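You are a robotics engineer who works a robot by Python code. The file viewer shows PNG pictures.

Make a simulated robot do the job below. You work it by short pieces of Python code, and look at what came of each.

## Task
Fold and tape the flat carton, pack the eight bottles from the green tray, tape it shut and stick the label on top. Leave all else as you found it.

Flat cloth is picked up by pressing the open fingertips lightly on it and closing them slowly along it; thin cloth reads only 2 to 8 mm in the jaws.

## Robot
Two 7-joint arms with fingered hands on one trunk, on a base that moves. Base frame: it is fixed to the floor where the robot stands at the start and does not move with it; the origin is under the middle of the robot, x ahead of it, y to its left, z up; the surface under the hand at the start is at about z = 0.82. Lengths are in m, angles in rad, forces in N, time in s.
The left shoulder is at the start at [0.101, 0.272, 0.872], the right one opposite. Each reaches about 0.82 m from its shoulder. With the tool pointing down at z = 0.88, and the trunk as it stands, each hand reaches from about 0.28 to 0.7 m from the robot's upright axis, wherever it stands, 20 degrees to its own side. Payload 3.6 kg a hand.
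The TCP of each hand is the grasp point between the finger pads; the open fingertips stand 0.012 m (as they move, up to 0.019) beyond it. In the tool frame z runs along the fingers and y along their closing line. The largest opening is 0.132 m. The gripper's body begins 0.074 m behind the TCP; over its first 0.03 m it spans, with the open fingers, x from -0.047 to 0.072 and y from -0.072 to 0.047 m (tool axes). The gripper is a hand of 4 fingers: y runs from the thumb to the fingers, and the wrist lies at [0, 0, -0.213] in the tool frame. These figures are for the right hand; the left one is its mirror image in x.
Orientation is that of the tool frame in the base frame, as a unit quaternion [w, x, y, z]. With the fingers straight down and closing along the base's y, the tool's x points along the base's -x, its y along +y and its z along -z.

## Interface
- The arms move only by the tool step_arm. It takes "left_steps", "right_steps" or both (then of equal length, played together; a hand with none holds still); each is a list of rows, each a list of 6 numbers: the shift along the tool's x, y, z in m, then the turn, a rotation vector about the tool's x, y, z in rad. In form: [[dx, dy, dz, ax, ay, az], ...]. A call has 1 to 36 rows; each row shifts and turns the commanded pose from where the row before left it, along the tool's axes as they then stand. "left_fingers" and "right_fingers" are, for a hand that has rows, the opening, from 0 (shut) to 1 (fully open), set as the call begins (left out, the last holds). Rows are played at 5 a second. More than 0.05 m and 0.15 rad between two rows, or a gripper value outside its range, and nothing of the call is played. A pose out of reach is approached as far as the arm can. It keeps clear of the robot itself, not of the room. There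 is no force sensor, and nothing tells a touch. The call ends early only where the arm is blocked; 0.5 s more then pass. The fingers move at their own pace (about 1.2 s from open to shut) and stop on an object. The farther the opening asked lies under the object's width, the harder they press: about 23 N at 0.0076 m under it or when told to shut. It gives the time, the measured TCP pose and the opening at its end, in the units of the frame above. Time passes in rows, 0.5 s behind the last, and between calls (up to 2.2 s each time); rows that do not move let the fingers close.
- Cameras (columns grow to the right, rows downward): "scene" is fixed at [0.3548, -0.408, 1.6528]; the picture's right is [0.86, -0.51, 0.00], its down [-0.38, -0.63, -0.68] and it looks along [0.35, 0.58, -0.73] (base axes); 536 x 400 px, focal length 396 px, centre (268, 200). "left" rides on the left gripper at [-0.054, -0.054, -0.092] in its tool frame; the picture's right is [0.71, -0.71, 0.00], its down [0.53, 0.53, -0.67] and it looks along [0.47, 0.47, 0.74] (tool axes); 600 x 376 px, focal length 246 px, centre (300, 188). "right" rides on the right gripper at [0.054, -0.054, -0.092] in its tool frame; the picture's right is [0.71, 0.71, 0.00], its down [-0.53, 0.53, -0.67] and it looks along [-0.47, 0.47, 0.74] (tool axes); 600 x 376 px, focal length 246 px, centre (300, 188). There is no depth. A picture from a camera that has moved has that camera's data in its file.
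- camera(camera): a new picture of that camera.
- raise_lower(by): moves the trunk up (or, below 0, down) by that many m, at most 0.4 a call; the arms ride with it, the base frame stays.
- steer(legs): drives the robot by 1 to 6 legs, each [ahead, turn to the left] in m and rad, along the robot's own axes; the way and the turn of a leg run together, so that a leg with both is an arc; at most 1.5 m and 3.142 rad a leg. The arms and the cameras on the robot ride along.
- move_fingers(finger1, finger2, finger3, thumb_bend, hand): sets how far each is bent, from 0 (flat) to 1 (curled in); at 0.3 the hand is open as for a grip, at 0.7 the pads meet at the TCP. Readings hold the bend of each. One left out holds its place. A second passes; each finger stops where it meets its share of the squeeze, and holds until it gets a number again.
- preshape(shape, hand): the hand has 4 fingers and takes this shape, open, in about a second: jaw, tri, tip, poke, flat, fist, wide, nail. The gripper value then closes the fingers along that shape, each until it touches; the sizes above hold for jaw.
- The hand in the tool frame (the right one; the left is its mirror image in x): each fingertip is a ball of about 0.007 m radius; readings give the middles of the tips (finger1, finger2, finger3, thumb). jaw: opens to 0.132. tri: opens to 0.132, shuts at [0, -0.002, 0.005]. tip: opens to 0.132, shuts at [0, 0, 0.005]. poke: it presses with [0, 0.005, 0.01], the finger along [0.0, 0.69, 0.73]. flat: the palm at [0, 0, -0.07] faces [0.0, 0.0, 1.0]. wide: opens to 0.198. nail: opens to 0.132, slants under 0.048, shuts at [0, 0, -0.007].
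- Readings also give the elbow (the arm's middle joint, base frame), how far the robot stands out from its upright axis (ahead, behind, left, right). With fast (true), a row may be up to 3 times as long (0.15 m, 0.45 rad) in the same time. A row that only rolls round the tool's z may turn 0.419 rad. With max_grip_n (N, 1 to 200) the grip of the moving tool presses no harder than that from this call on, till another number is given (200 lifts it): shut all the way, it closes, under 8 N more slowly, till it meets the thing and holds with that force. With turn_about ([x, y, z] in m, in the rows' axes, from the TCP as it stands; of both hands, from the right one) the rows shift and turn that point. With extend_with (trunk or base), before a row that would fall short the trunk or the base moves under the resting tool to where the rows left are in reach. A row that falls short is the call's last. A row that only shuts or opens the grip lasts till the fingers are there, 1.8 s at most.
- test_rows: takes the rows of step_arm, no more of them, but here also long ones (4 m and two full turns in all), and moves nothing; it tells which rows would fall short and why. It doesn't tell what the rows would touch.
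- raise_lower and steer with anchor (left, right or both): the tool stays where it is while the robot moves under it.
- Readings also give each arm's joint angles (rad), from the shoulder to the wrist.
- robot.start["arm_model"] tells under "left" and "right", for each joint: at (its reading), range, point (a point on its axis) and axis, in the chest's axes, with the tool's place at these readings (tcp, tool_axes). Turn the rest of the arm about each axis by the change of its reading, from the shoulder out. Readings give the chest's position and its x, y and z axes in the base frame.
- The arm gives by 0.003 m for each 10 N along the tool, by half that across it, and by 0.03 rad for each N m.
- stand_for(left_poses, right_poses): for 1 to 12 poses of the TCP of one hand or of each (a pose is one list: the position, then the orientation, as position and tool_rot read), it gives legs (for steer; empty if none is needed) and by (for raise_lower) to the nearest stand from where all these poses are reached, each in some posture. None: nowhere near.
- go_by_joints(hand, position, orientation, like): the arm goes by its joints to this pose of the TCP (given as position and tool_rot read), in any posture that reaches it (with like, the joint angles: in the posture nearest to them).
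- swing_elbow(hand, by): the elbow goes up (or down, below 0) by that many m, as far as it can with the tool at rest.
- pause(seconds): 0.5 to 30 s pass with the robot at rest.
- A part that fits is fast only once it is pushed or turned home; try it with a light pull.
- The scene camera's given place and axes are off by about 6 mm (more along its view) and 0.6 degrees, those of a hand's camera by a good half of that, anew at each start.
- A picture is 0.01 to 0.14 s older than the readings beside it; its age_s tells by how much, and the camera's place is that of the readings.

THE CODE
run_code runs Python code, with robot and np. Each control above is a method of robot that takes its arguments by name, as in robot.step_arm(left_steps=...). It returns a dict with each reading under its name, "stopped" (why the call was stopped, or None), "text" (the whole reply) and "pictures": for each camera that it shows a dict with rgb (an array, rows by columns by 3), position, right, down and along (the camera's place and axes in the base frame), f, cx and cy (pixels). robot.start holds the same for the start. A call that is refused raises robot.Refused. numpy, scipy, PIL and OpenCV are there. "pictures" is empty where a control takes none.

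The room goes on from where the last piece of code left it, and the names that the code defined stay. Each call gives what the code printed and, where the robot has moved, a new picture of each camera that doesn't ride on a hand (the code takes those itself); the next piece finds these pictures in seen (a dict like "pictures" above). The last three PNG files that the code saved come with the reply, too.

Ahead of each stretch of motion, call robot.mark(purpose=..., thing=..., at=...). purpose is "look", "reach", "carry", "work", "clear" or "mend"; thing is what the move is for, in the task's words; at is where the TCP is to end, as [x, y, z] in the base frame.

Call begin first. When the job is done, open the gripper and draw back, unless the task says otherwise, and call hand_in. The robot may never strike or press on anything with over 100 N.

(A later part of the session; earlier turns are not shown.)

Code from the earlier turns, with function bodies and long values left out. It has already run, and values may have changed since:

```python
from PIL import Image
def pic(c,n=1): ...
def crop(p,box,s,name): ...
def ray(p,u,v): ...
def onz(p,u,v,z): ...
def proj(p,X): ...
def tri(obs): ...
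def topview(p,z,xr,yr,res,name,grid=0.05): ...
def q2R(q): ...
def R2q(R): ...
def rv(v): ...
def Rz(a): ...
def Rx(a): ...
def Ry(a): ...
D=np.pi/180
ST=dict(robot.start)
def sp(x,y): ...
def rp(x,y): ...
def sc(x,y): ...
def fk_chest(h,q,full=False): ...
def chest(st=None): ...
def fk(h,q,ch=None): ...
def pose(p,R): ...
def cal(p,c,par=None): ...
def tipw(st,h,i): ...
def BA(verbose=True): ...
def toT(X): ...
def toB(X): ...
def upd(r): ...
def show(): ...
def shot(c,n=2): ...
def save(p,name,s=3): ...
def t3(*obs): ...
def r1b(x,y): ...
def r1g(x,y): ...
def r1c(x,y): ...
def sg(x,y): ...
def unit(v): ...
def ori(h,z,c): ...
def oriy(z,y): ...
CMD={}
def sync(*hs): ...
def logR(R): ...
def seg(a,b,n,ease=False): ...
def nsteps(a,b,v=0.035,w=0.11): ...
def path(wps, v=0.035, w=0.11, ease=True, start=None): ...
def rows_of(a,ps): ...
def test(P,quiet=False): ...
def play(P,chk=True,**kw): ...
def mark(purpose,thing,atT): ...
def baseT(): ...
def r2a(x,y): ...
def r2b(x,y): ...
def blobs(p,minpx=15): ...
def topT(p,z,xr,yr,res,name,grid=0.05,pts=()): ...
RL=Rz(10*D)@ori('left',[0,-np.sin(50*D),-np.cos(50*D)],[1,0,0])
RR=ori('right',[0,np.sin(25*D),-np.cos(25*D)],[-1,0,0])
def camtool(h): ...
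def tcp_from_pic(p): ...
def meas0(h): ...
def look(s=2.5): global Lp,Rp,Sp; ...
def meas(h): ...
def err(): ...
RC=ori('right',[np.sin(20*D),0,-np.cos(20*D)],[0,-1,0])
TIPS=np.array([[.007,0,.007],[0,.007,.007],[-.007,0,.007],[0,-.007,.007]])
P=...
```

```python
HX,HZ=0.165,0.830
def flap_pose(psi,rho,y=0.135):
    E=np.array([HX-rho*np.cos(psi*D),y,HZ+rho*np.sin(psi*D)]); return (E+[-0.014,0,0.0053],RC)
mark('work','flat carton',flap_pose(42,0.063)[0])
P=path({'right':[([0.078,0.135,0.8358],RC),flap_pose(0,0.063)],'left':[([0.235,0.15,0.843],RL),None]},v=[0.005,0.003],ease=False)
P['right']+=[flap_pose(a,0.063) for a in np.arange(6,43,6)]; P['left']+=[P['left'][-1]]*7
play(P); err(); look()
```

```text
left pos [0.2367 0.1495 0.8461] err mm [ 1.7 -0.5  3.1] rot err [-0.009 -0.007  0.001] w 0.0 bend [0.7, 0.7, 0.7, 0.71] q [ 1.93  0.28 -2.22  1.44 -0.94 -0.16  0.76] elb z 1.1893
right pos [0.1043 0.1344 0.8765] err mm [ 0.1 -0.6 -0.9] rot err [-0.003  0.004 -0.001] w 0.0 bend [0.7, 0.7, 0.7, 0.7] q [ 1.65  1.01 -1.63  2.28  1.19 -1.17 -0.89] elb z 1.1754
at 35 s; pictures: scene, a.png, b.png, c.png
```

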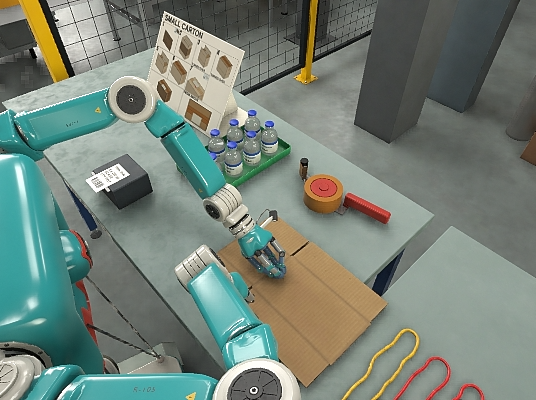

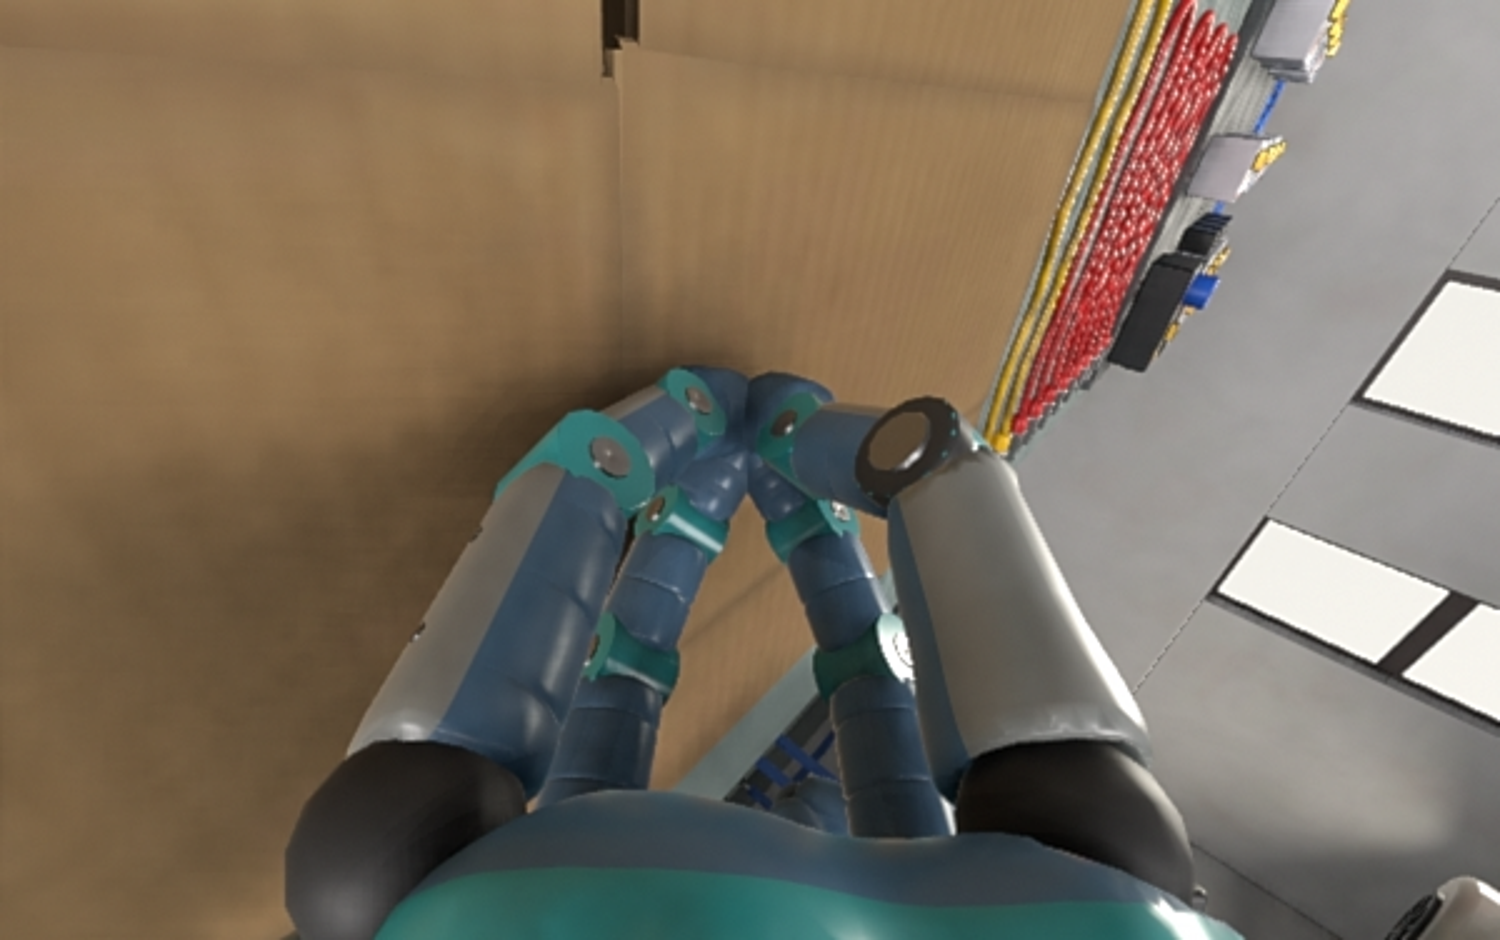

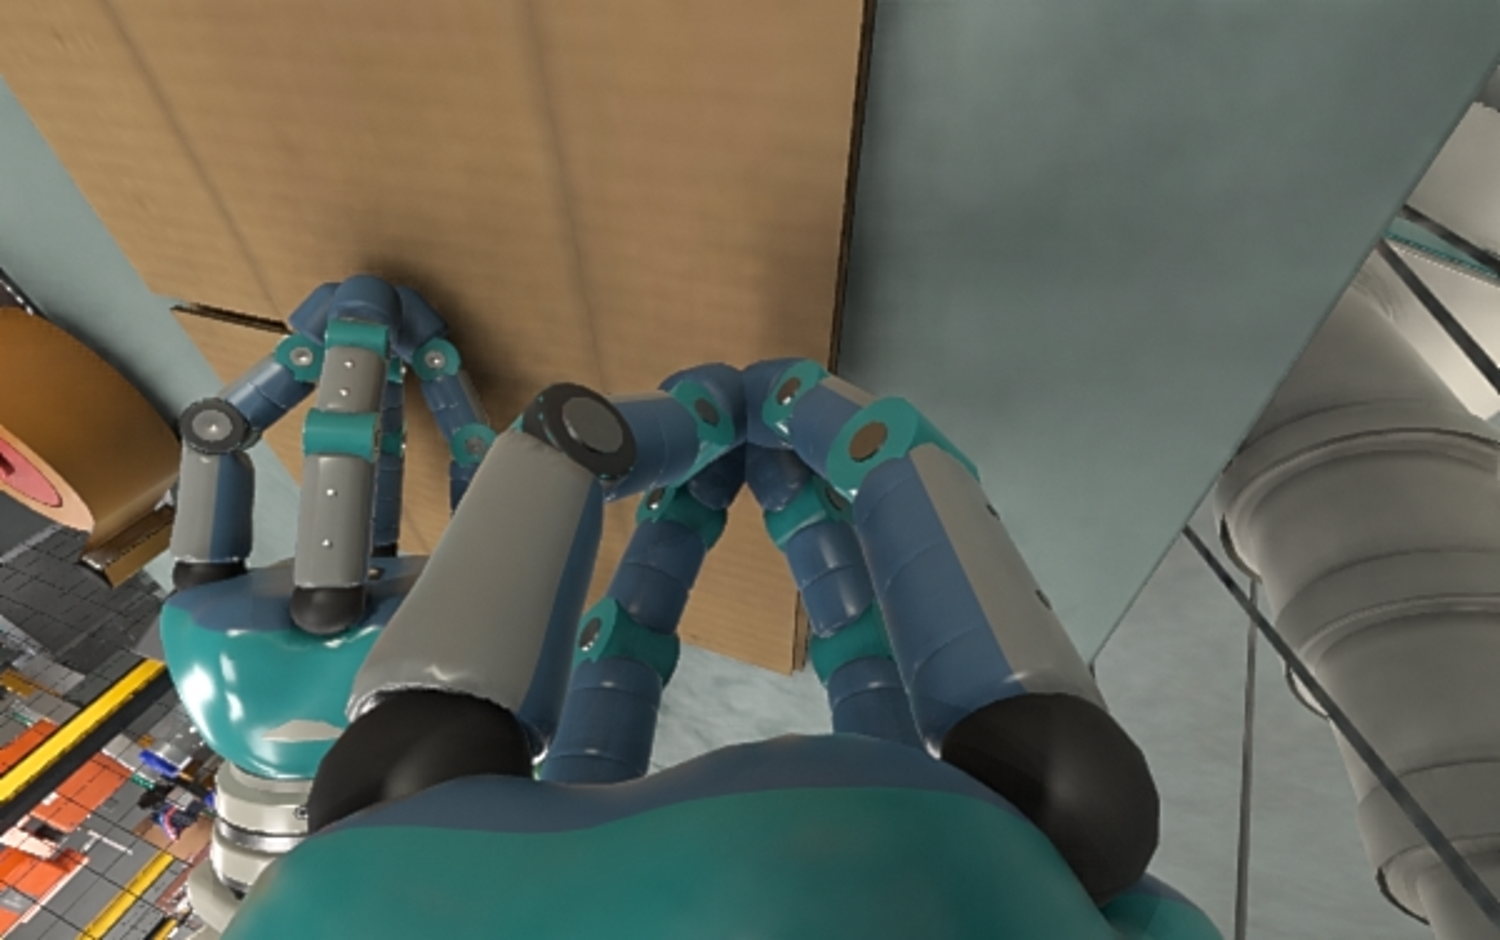

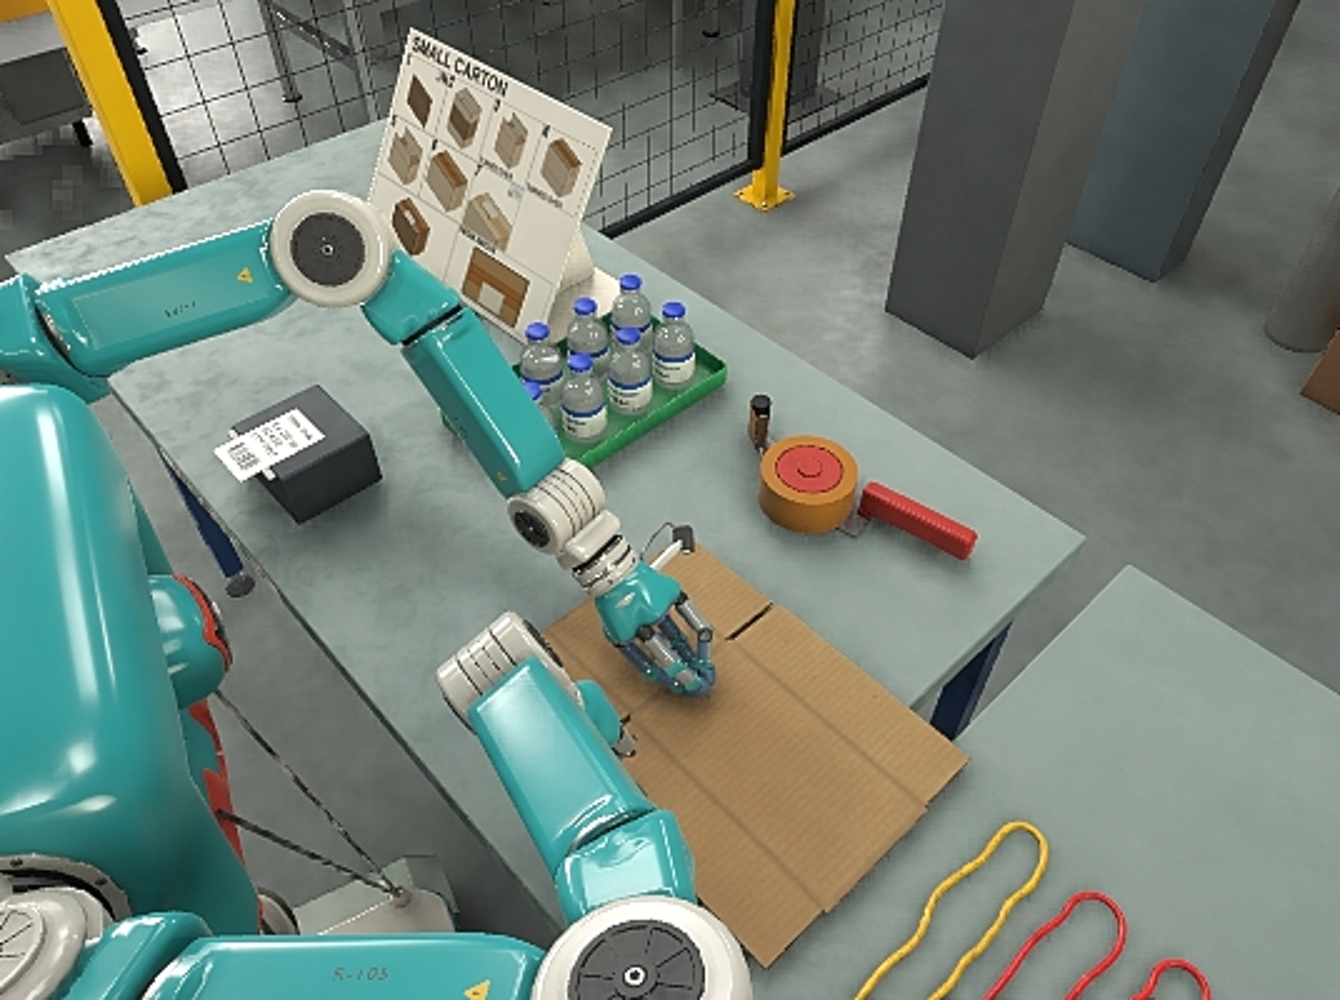

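```python
print(t3((Sp,768/2.5,967/2.5),(Sp,768/2.5+0.01,967/2.5)) if False else toT(onz(Sp,768/2.5,967/2.5,0.832)), toT(onz(Rp,838/2.5,300/2.5,0.8315)),toT(onz(Rp,862/2.5,20/2.5,0.8315)),toT(onz(Rp,576/2.5,250/2.5,0.8315)))
RC=ori('right',[np.sin(12*D),0,-np.cos(12*D)],[0,-1,0]); print(TIPS@RC.T)
mark('work','flat carton',[0.092,0.135,0.844])
P=path({'right':[([0.082,0.135,0.855],RC),([0.081,0.135,0.836],RC),([0.091,0.135,0.836],RC)],'left':[([0.236,0.15,0.8415],RL),None,None]},v=[0.015,0.008,0.003],ease=False)
play(P); err(); Ra=shot('right')
P=path({'right':[([0.0915,0.135,0.844],RC)]},v=0.003,ease=False)
play(P); err(); look(); save(Ra,'c.png',2.5)
```

```text
[ 0.1    -0.0726  0.832 ] [0.0968 0.1245 0.8315] [0.0974 0.0719 0.8315] [0.1662 0.122  0.8315]
[[-0.0034 -0.0049 -0.0079]
 [-0.0034  0.0049 -0.0079]
 [ 0.0063  0.0049 -0.0058]
 [ 0.0063 -0.0049 -0.0058]]
left pos [0.2368 0.1486 0.8465] err mm [ 0.8 -1.4  5. ] rot err [-0.007 -0.008 -0.001] w 0.0 bend [0.7, 0.7, 0.7, 0.71] q [ 1.92  0.28 -2.22  1.43 -0.94 -0.15  0.76] elb z 1.1856
right pos [0.0867 0.1338 0.8352] err mm [-4.3 -1.2 -0.8] rot err [ 0.002  0.003 -0.   ] w 0.0 bend [0.7, 0.7, 0.7, 0.7] q [ 1.58  0.96 -1.67  2.21  1.26 -1.15 -0.95] elb z 1.1549
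left pos [0.238  0.1491 0.8454] err mm [ 2.  -0.9  3.9] rot err [-0.008 -0.008  0.   ] w 0.0 bend [0.7, 0.7, 0.7, 0.71] q [ 1.92  0.28 -2.22  1.43 -0.94 -0.15  0.76] elb z 1.1856
right pos [0.0875 0.1337 0.8424] err mm [-4.  -1.3 -1.6] rot err [ 0.003  0.005 -0.001] w 0.0 bend [0.7, 0.7, 0.7, 0.7] q [ 1.6   0.96 -1.66  2.21  1.28 -1.15 -0.96] elb z 1.1595
at 38 s; pictures: scene, a.png, b.png, c.png
```

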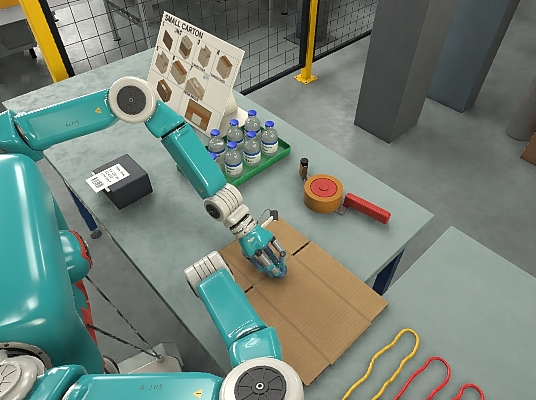

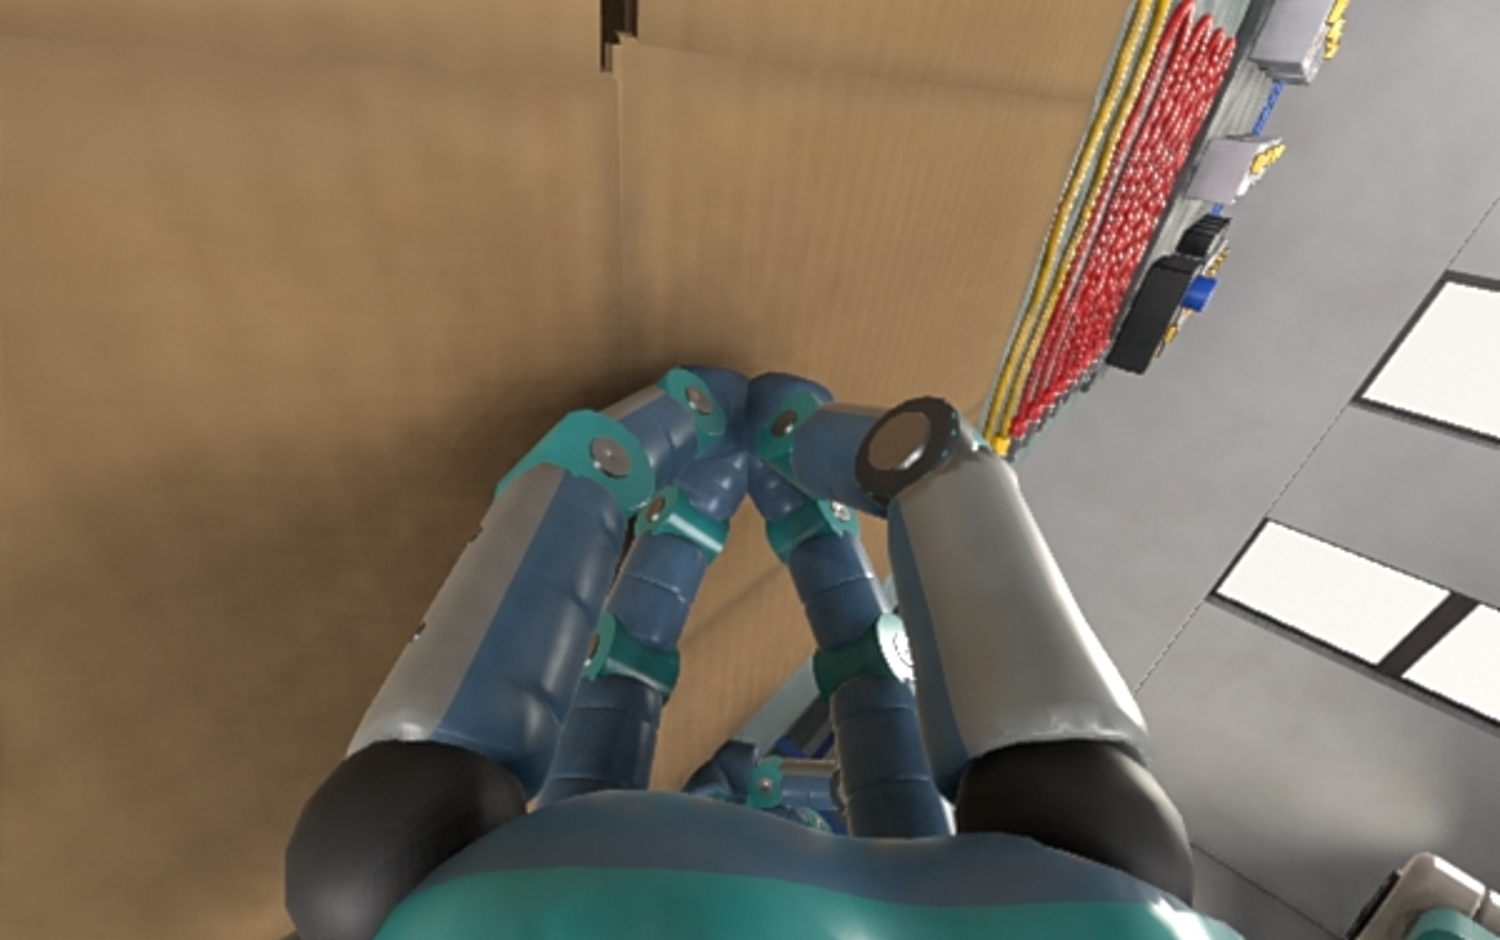

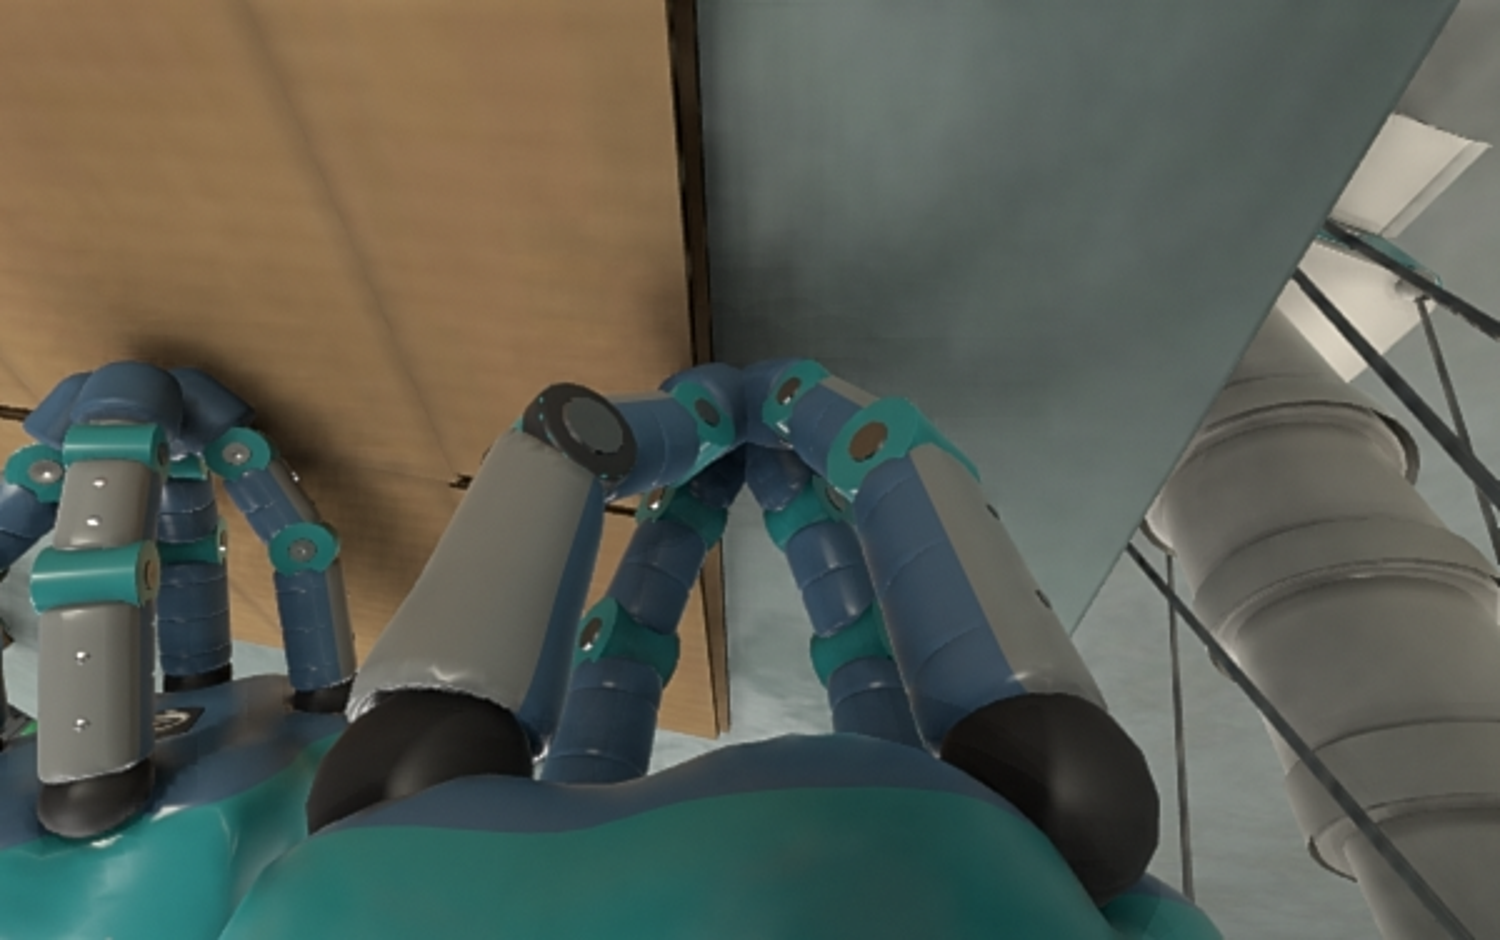

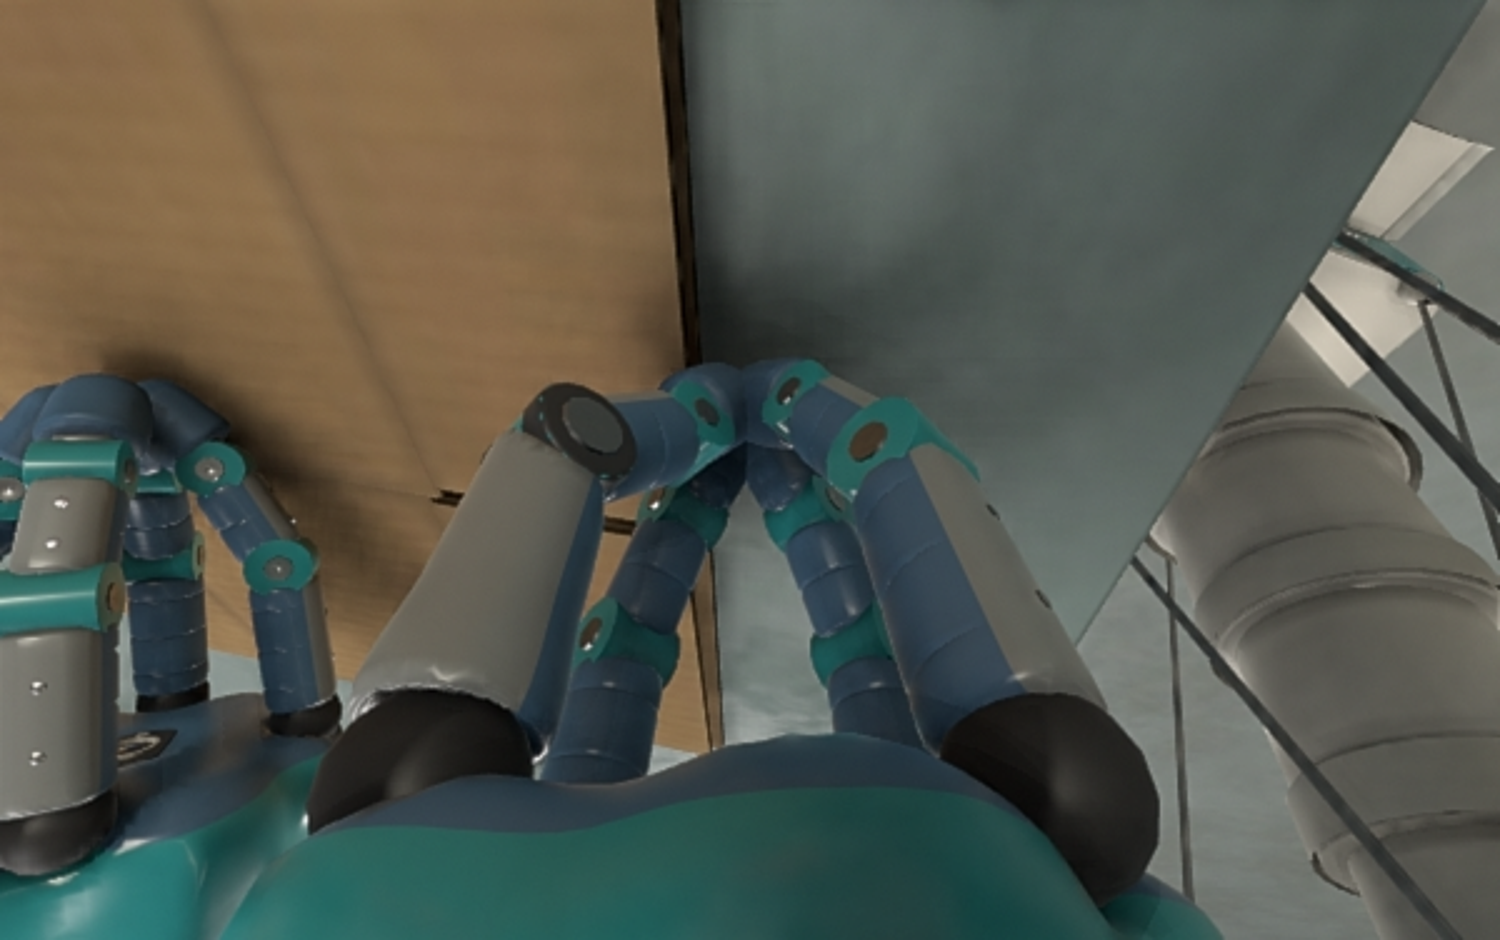

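```python
a=Image.fromarray(Ra['rgb']).crop((230,0,310,310)).resize((400,1550),Image.BICUBIC); b=Image.fromarray(Rp['rgb']).crop((230,0,310,310)).resize((400,1550),Image.BICUBIC)
im=Image.new('RGB',(800,1550)); im.paste(a,(0,0)); im.paste(b,(400,0)); im.save('a.png')
for p in [Ra,Rp]:
    for v in [10,70,130]:
        row=p['rgb'][v,255:290].astype(int).sum(1); print(v,row)
    print(toT(p['position']))
crop(Lp,(230,200,350,340),10,'b.png')
```

```text
10 [308 306 306 309 308 310 323 270 103  12  42  70  66  69  70  86  73  80 167 173 171 174 183 198 211 221 236 244 251 257 260 262 271 274 278]
70 [305 301 302 305 301 299 300 297 296 300 298 304 221 110  95  74  72  79  85  82  26  91 127 140 150 154 169 184 190 197 203 206 211 219 225]
130 [233 230 222 217 213 212 210 208 198 196 192 193 196 197 194 200 208 142  35  10  42  43  40  59  59  76  81  76  78  76  79  79  82  81  86]
[0.0664 0.058  0.9249]
10 [321 318 320 321 324 322 323 322 321 326 334 292 122  24  36  80  80  84  84  85  90  97  80  85 167 184 188 193 199 200 214 226 233 248 256]
70 [323 323 323 318 323 320 319 320 321 319 318 324 317 315 326 340 156 107 114  58  48  64  64  64  67  35  38 145 136 131 142 155 169 182 195]
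130 [276 268 264 259 252 248 242 233 230 223 216 209 207 205 206 207 205 203 201 207 174  56  16  90  93  86  89  91  63  41 100 102  98 100 109]
[0.0664 0.0575 0.9317]
at 38 s; pictures: a.png, b.png
```

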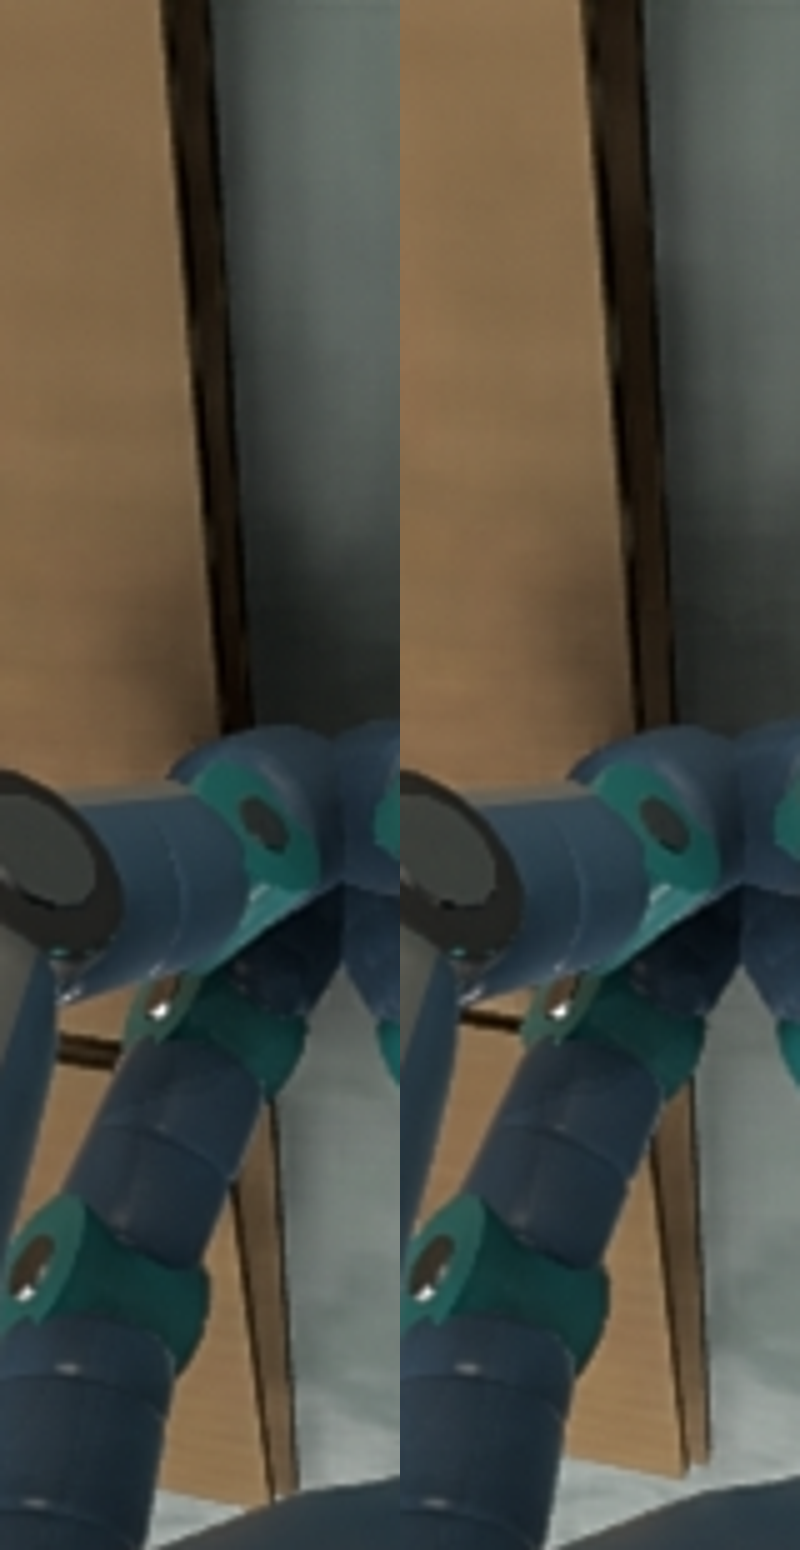

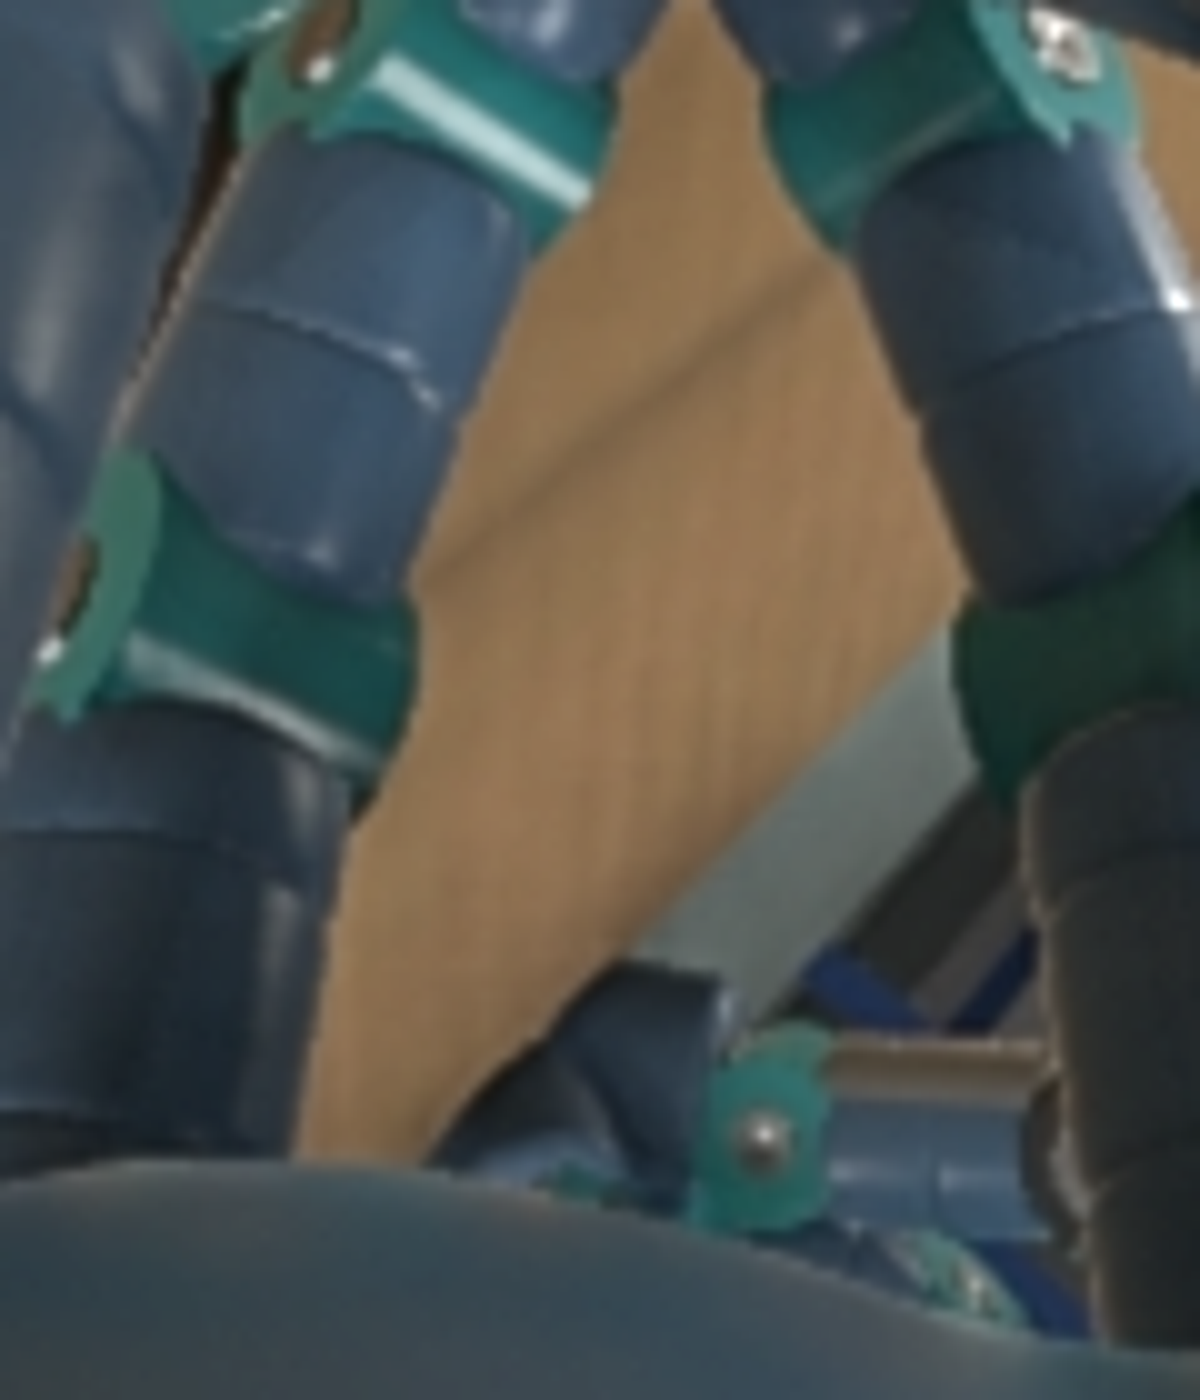

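```python
RC=ori('right',[np.sin(36*D),0,-np.cos(36*D)],[0,-1,0]); print(TIPS@RC.T)
P=path({'right':[([0.078,0.135,0.846],CMD['right'][1]),([0.082,0.135,0.845],RC)]},v=[0.007,0.02],ease=False)
if test(P):
    mark('mend','flat carton',[0.082,0.135,0.845])
    play(P); Rb=shot('right')
    r=upd(robot.move_fingers(hand='right',finger3=0.3,thumb_bend=0.3)); err(); print(ST['right_fingertips']); look(); save(Rb,'a.png',2.5)
```

```text
[[ 0.0001 -0.0049 -0.0086]
 [ 0.0001  0.0049 -0.0086]
 [ 0.0081  0.0049 -0.0028]
 [ 0.0081 -0.0049 -0.0028]]
6 rows; every row is in reach
right fingertips at the last pose, as now bent (base frame): [[0.507, -0.027, 0.837], [0.506, -0.02, 0.837], [0.511, -0.019, 0.841], [0.512, -0.026, 0.842]]
left pos [0.2379 0.149  0.8454] err mm [ 1.9 -1.   3.9] rot err [-0.01  -0.008  0.   ] w 0.0 bend [0.7, 0.7, 0.7, 0.71] q [ 1.95  0.27 -2.24  1.44 -0.99 -0.17  0.84] elb z 1.1887
right pos [0.0812 0.1338 0.8441] err mm [-0.8 -1.2 -0.9] rot err [ 0.     0.001 -0.002] w 0.0717 bend [0.98, 0.87, 0.42, 0.32] q [ 1.49  1.   -1.73  2.5   0.58 -1.3  -0.55] elb z 1.1271
[[-0.033, 0.0001, -0.032], [-0.0003, -0.0206, -0.0148], [-0.0502, 0.0001, 0.0115], [0.0004, -0.0705, 0.0064]]
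at 41 s; pictures: scene, b.png, c.png, a.png
```

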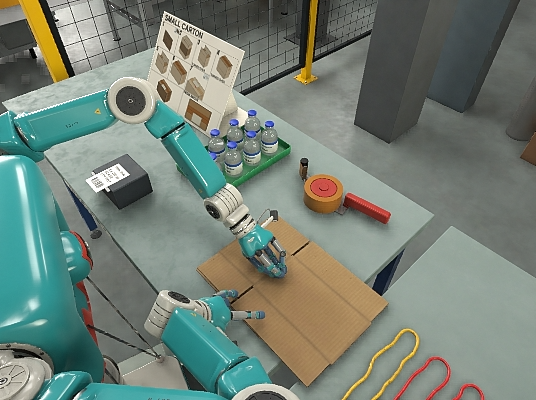

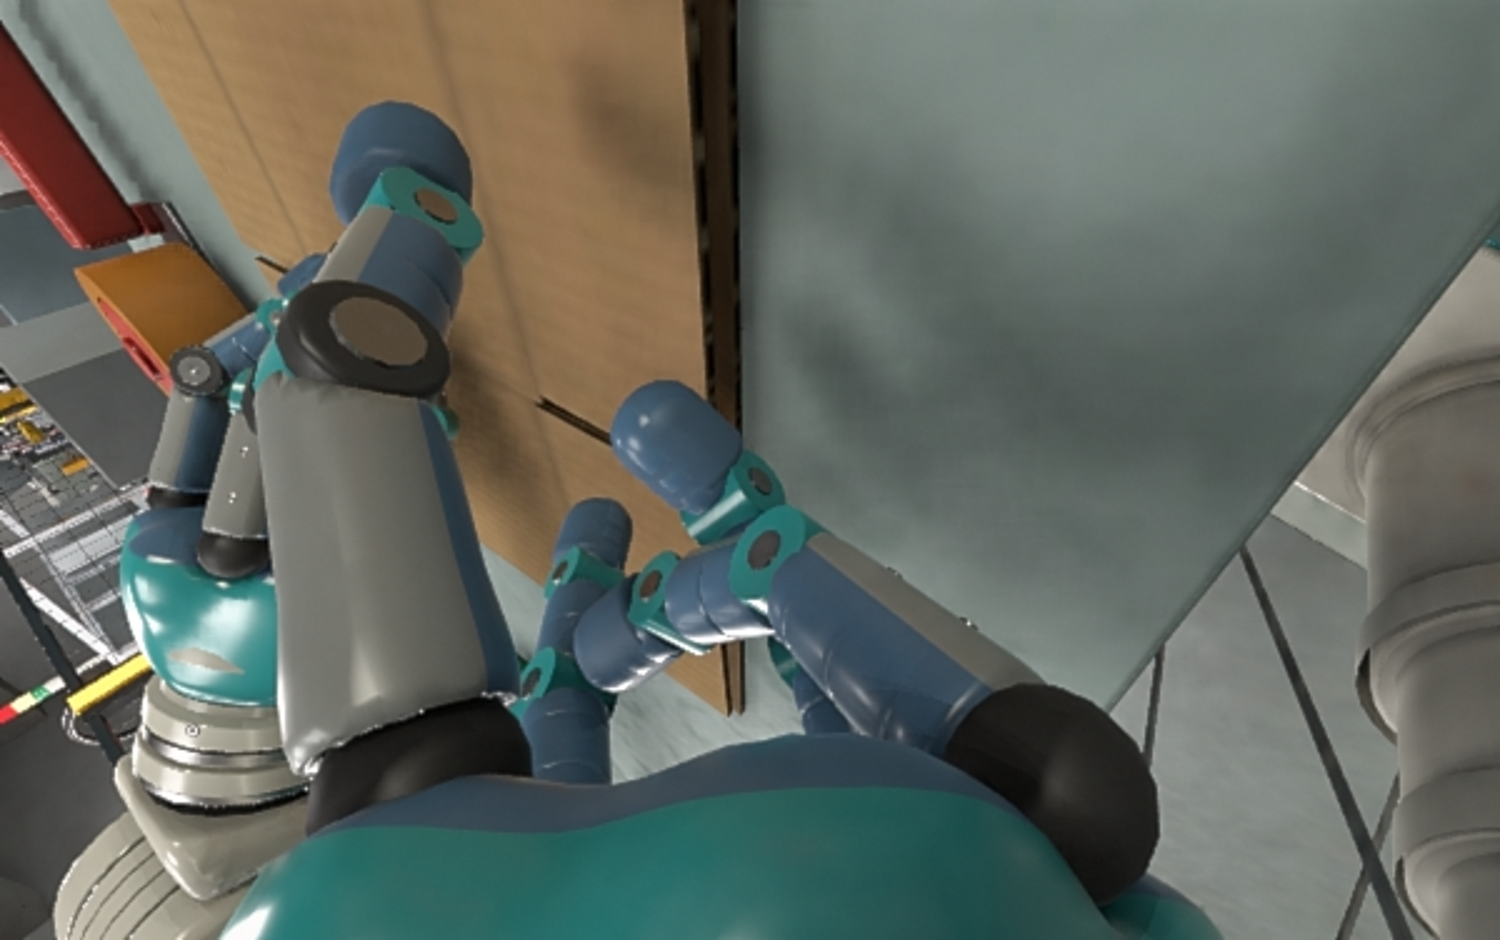

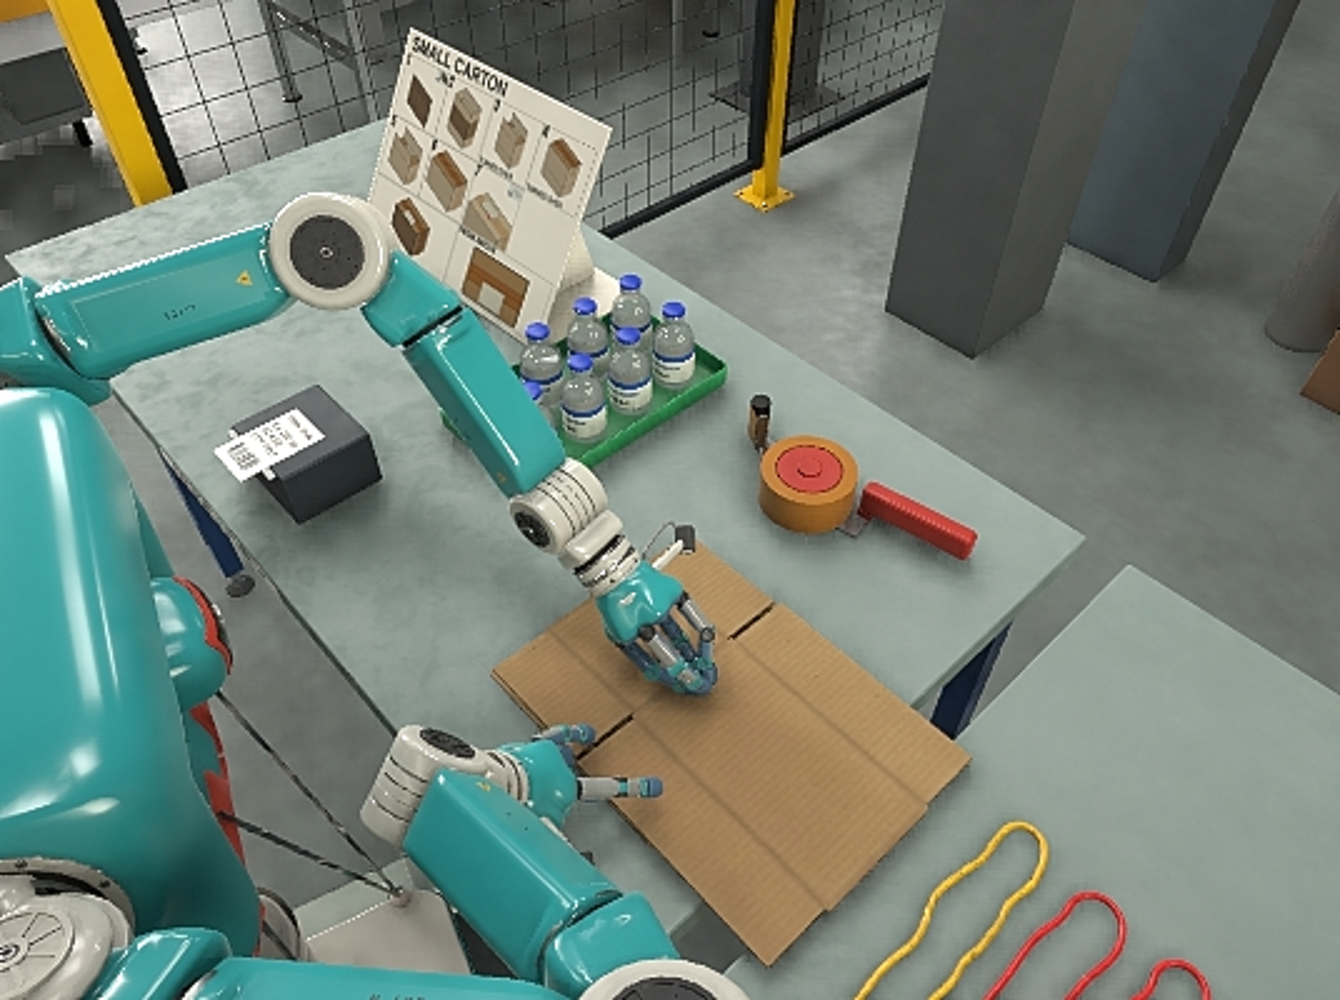

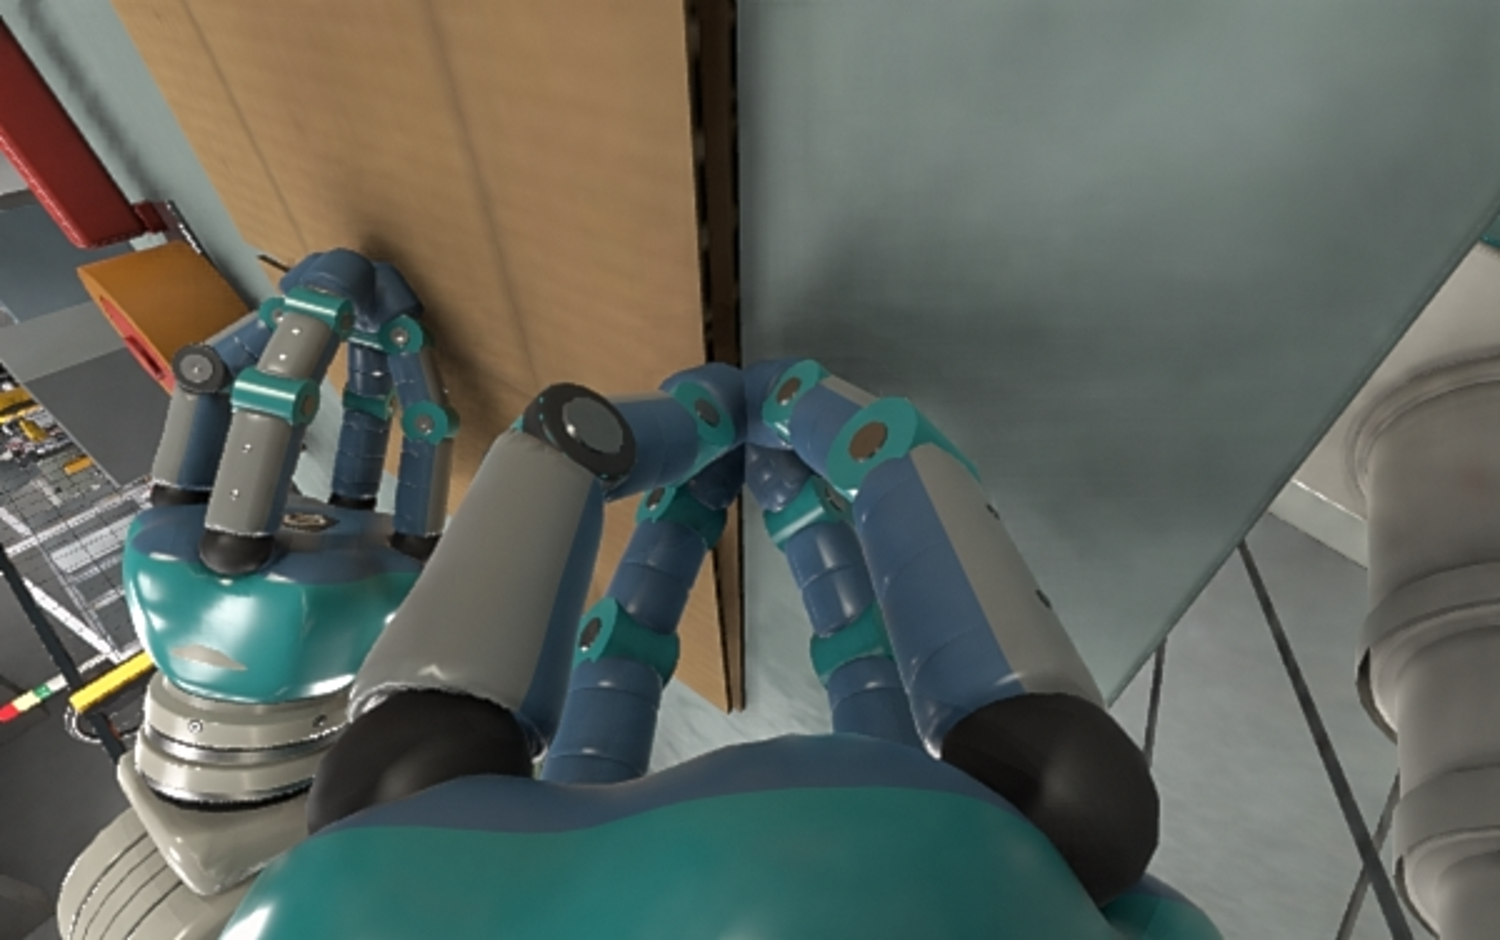

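```python
r=upd(robot.move_fingers(hand='right',finger1=0.66,finger2=0.66,finger3=0.15,thumb_bend=0.15)); err(); print(ST['right_fingertips'])
def tipsT(h):
    p,R=meas(h); return p+np.array(ST[h+'_fingertips'])@R.T
print(tipsT('right')); look()
```

```text
left pos [0.2378 0.149  0.8454] err mm [ 1.8 -1.   3.9] rot err [-0.01  -0.008  0.   ] w 0.0 bend [0.7, 0.7, 0.7, 0.71] q [ 1.95  0.27 -2.24  1.44 -0.99 -0.17  0.84] elb z 1.1887
right pos [0.0811 0.1338 0.8441] err mm [-0.9 -1.2 -0.9] rot err [ 0.     0.001 -0.002] w 0.0766 bend [0.81, 0.7, 0.17, 0.28] q [ 1.49  1.   -1.73  2.5   0.58 -1.3  -0.55] elb z 1.1271
[[-0.0114, -0.0001, -0.0062], [-0.0006, 0.0084, 0.0038], [-0.0858, -0.0004, -0.0029], [-0.0001, -0.0903, -0.0051]]
[[0.0841 0.1418 0.8539]
 [0.0789 0.1402 0.8378]
 [0.1289 0.1941 0.8823]
 [0.1297 0.0699 0.8858]]
at 42 s; pictures: scene, a.png, b.png, c.png
```

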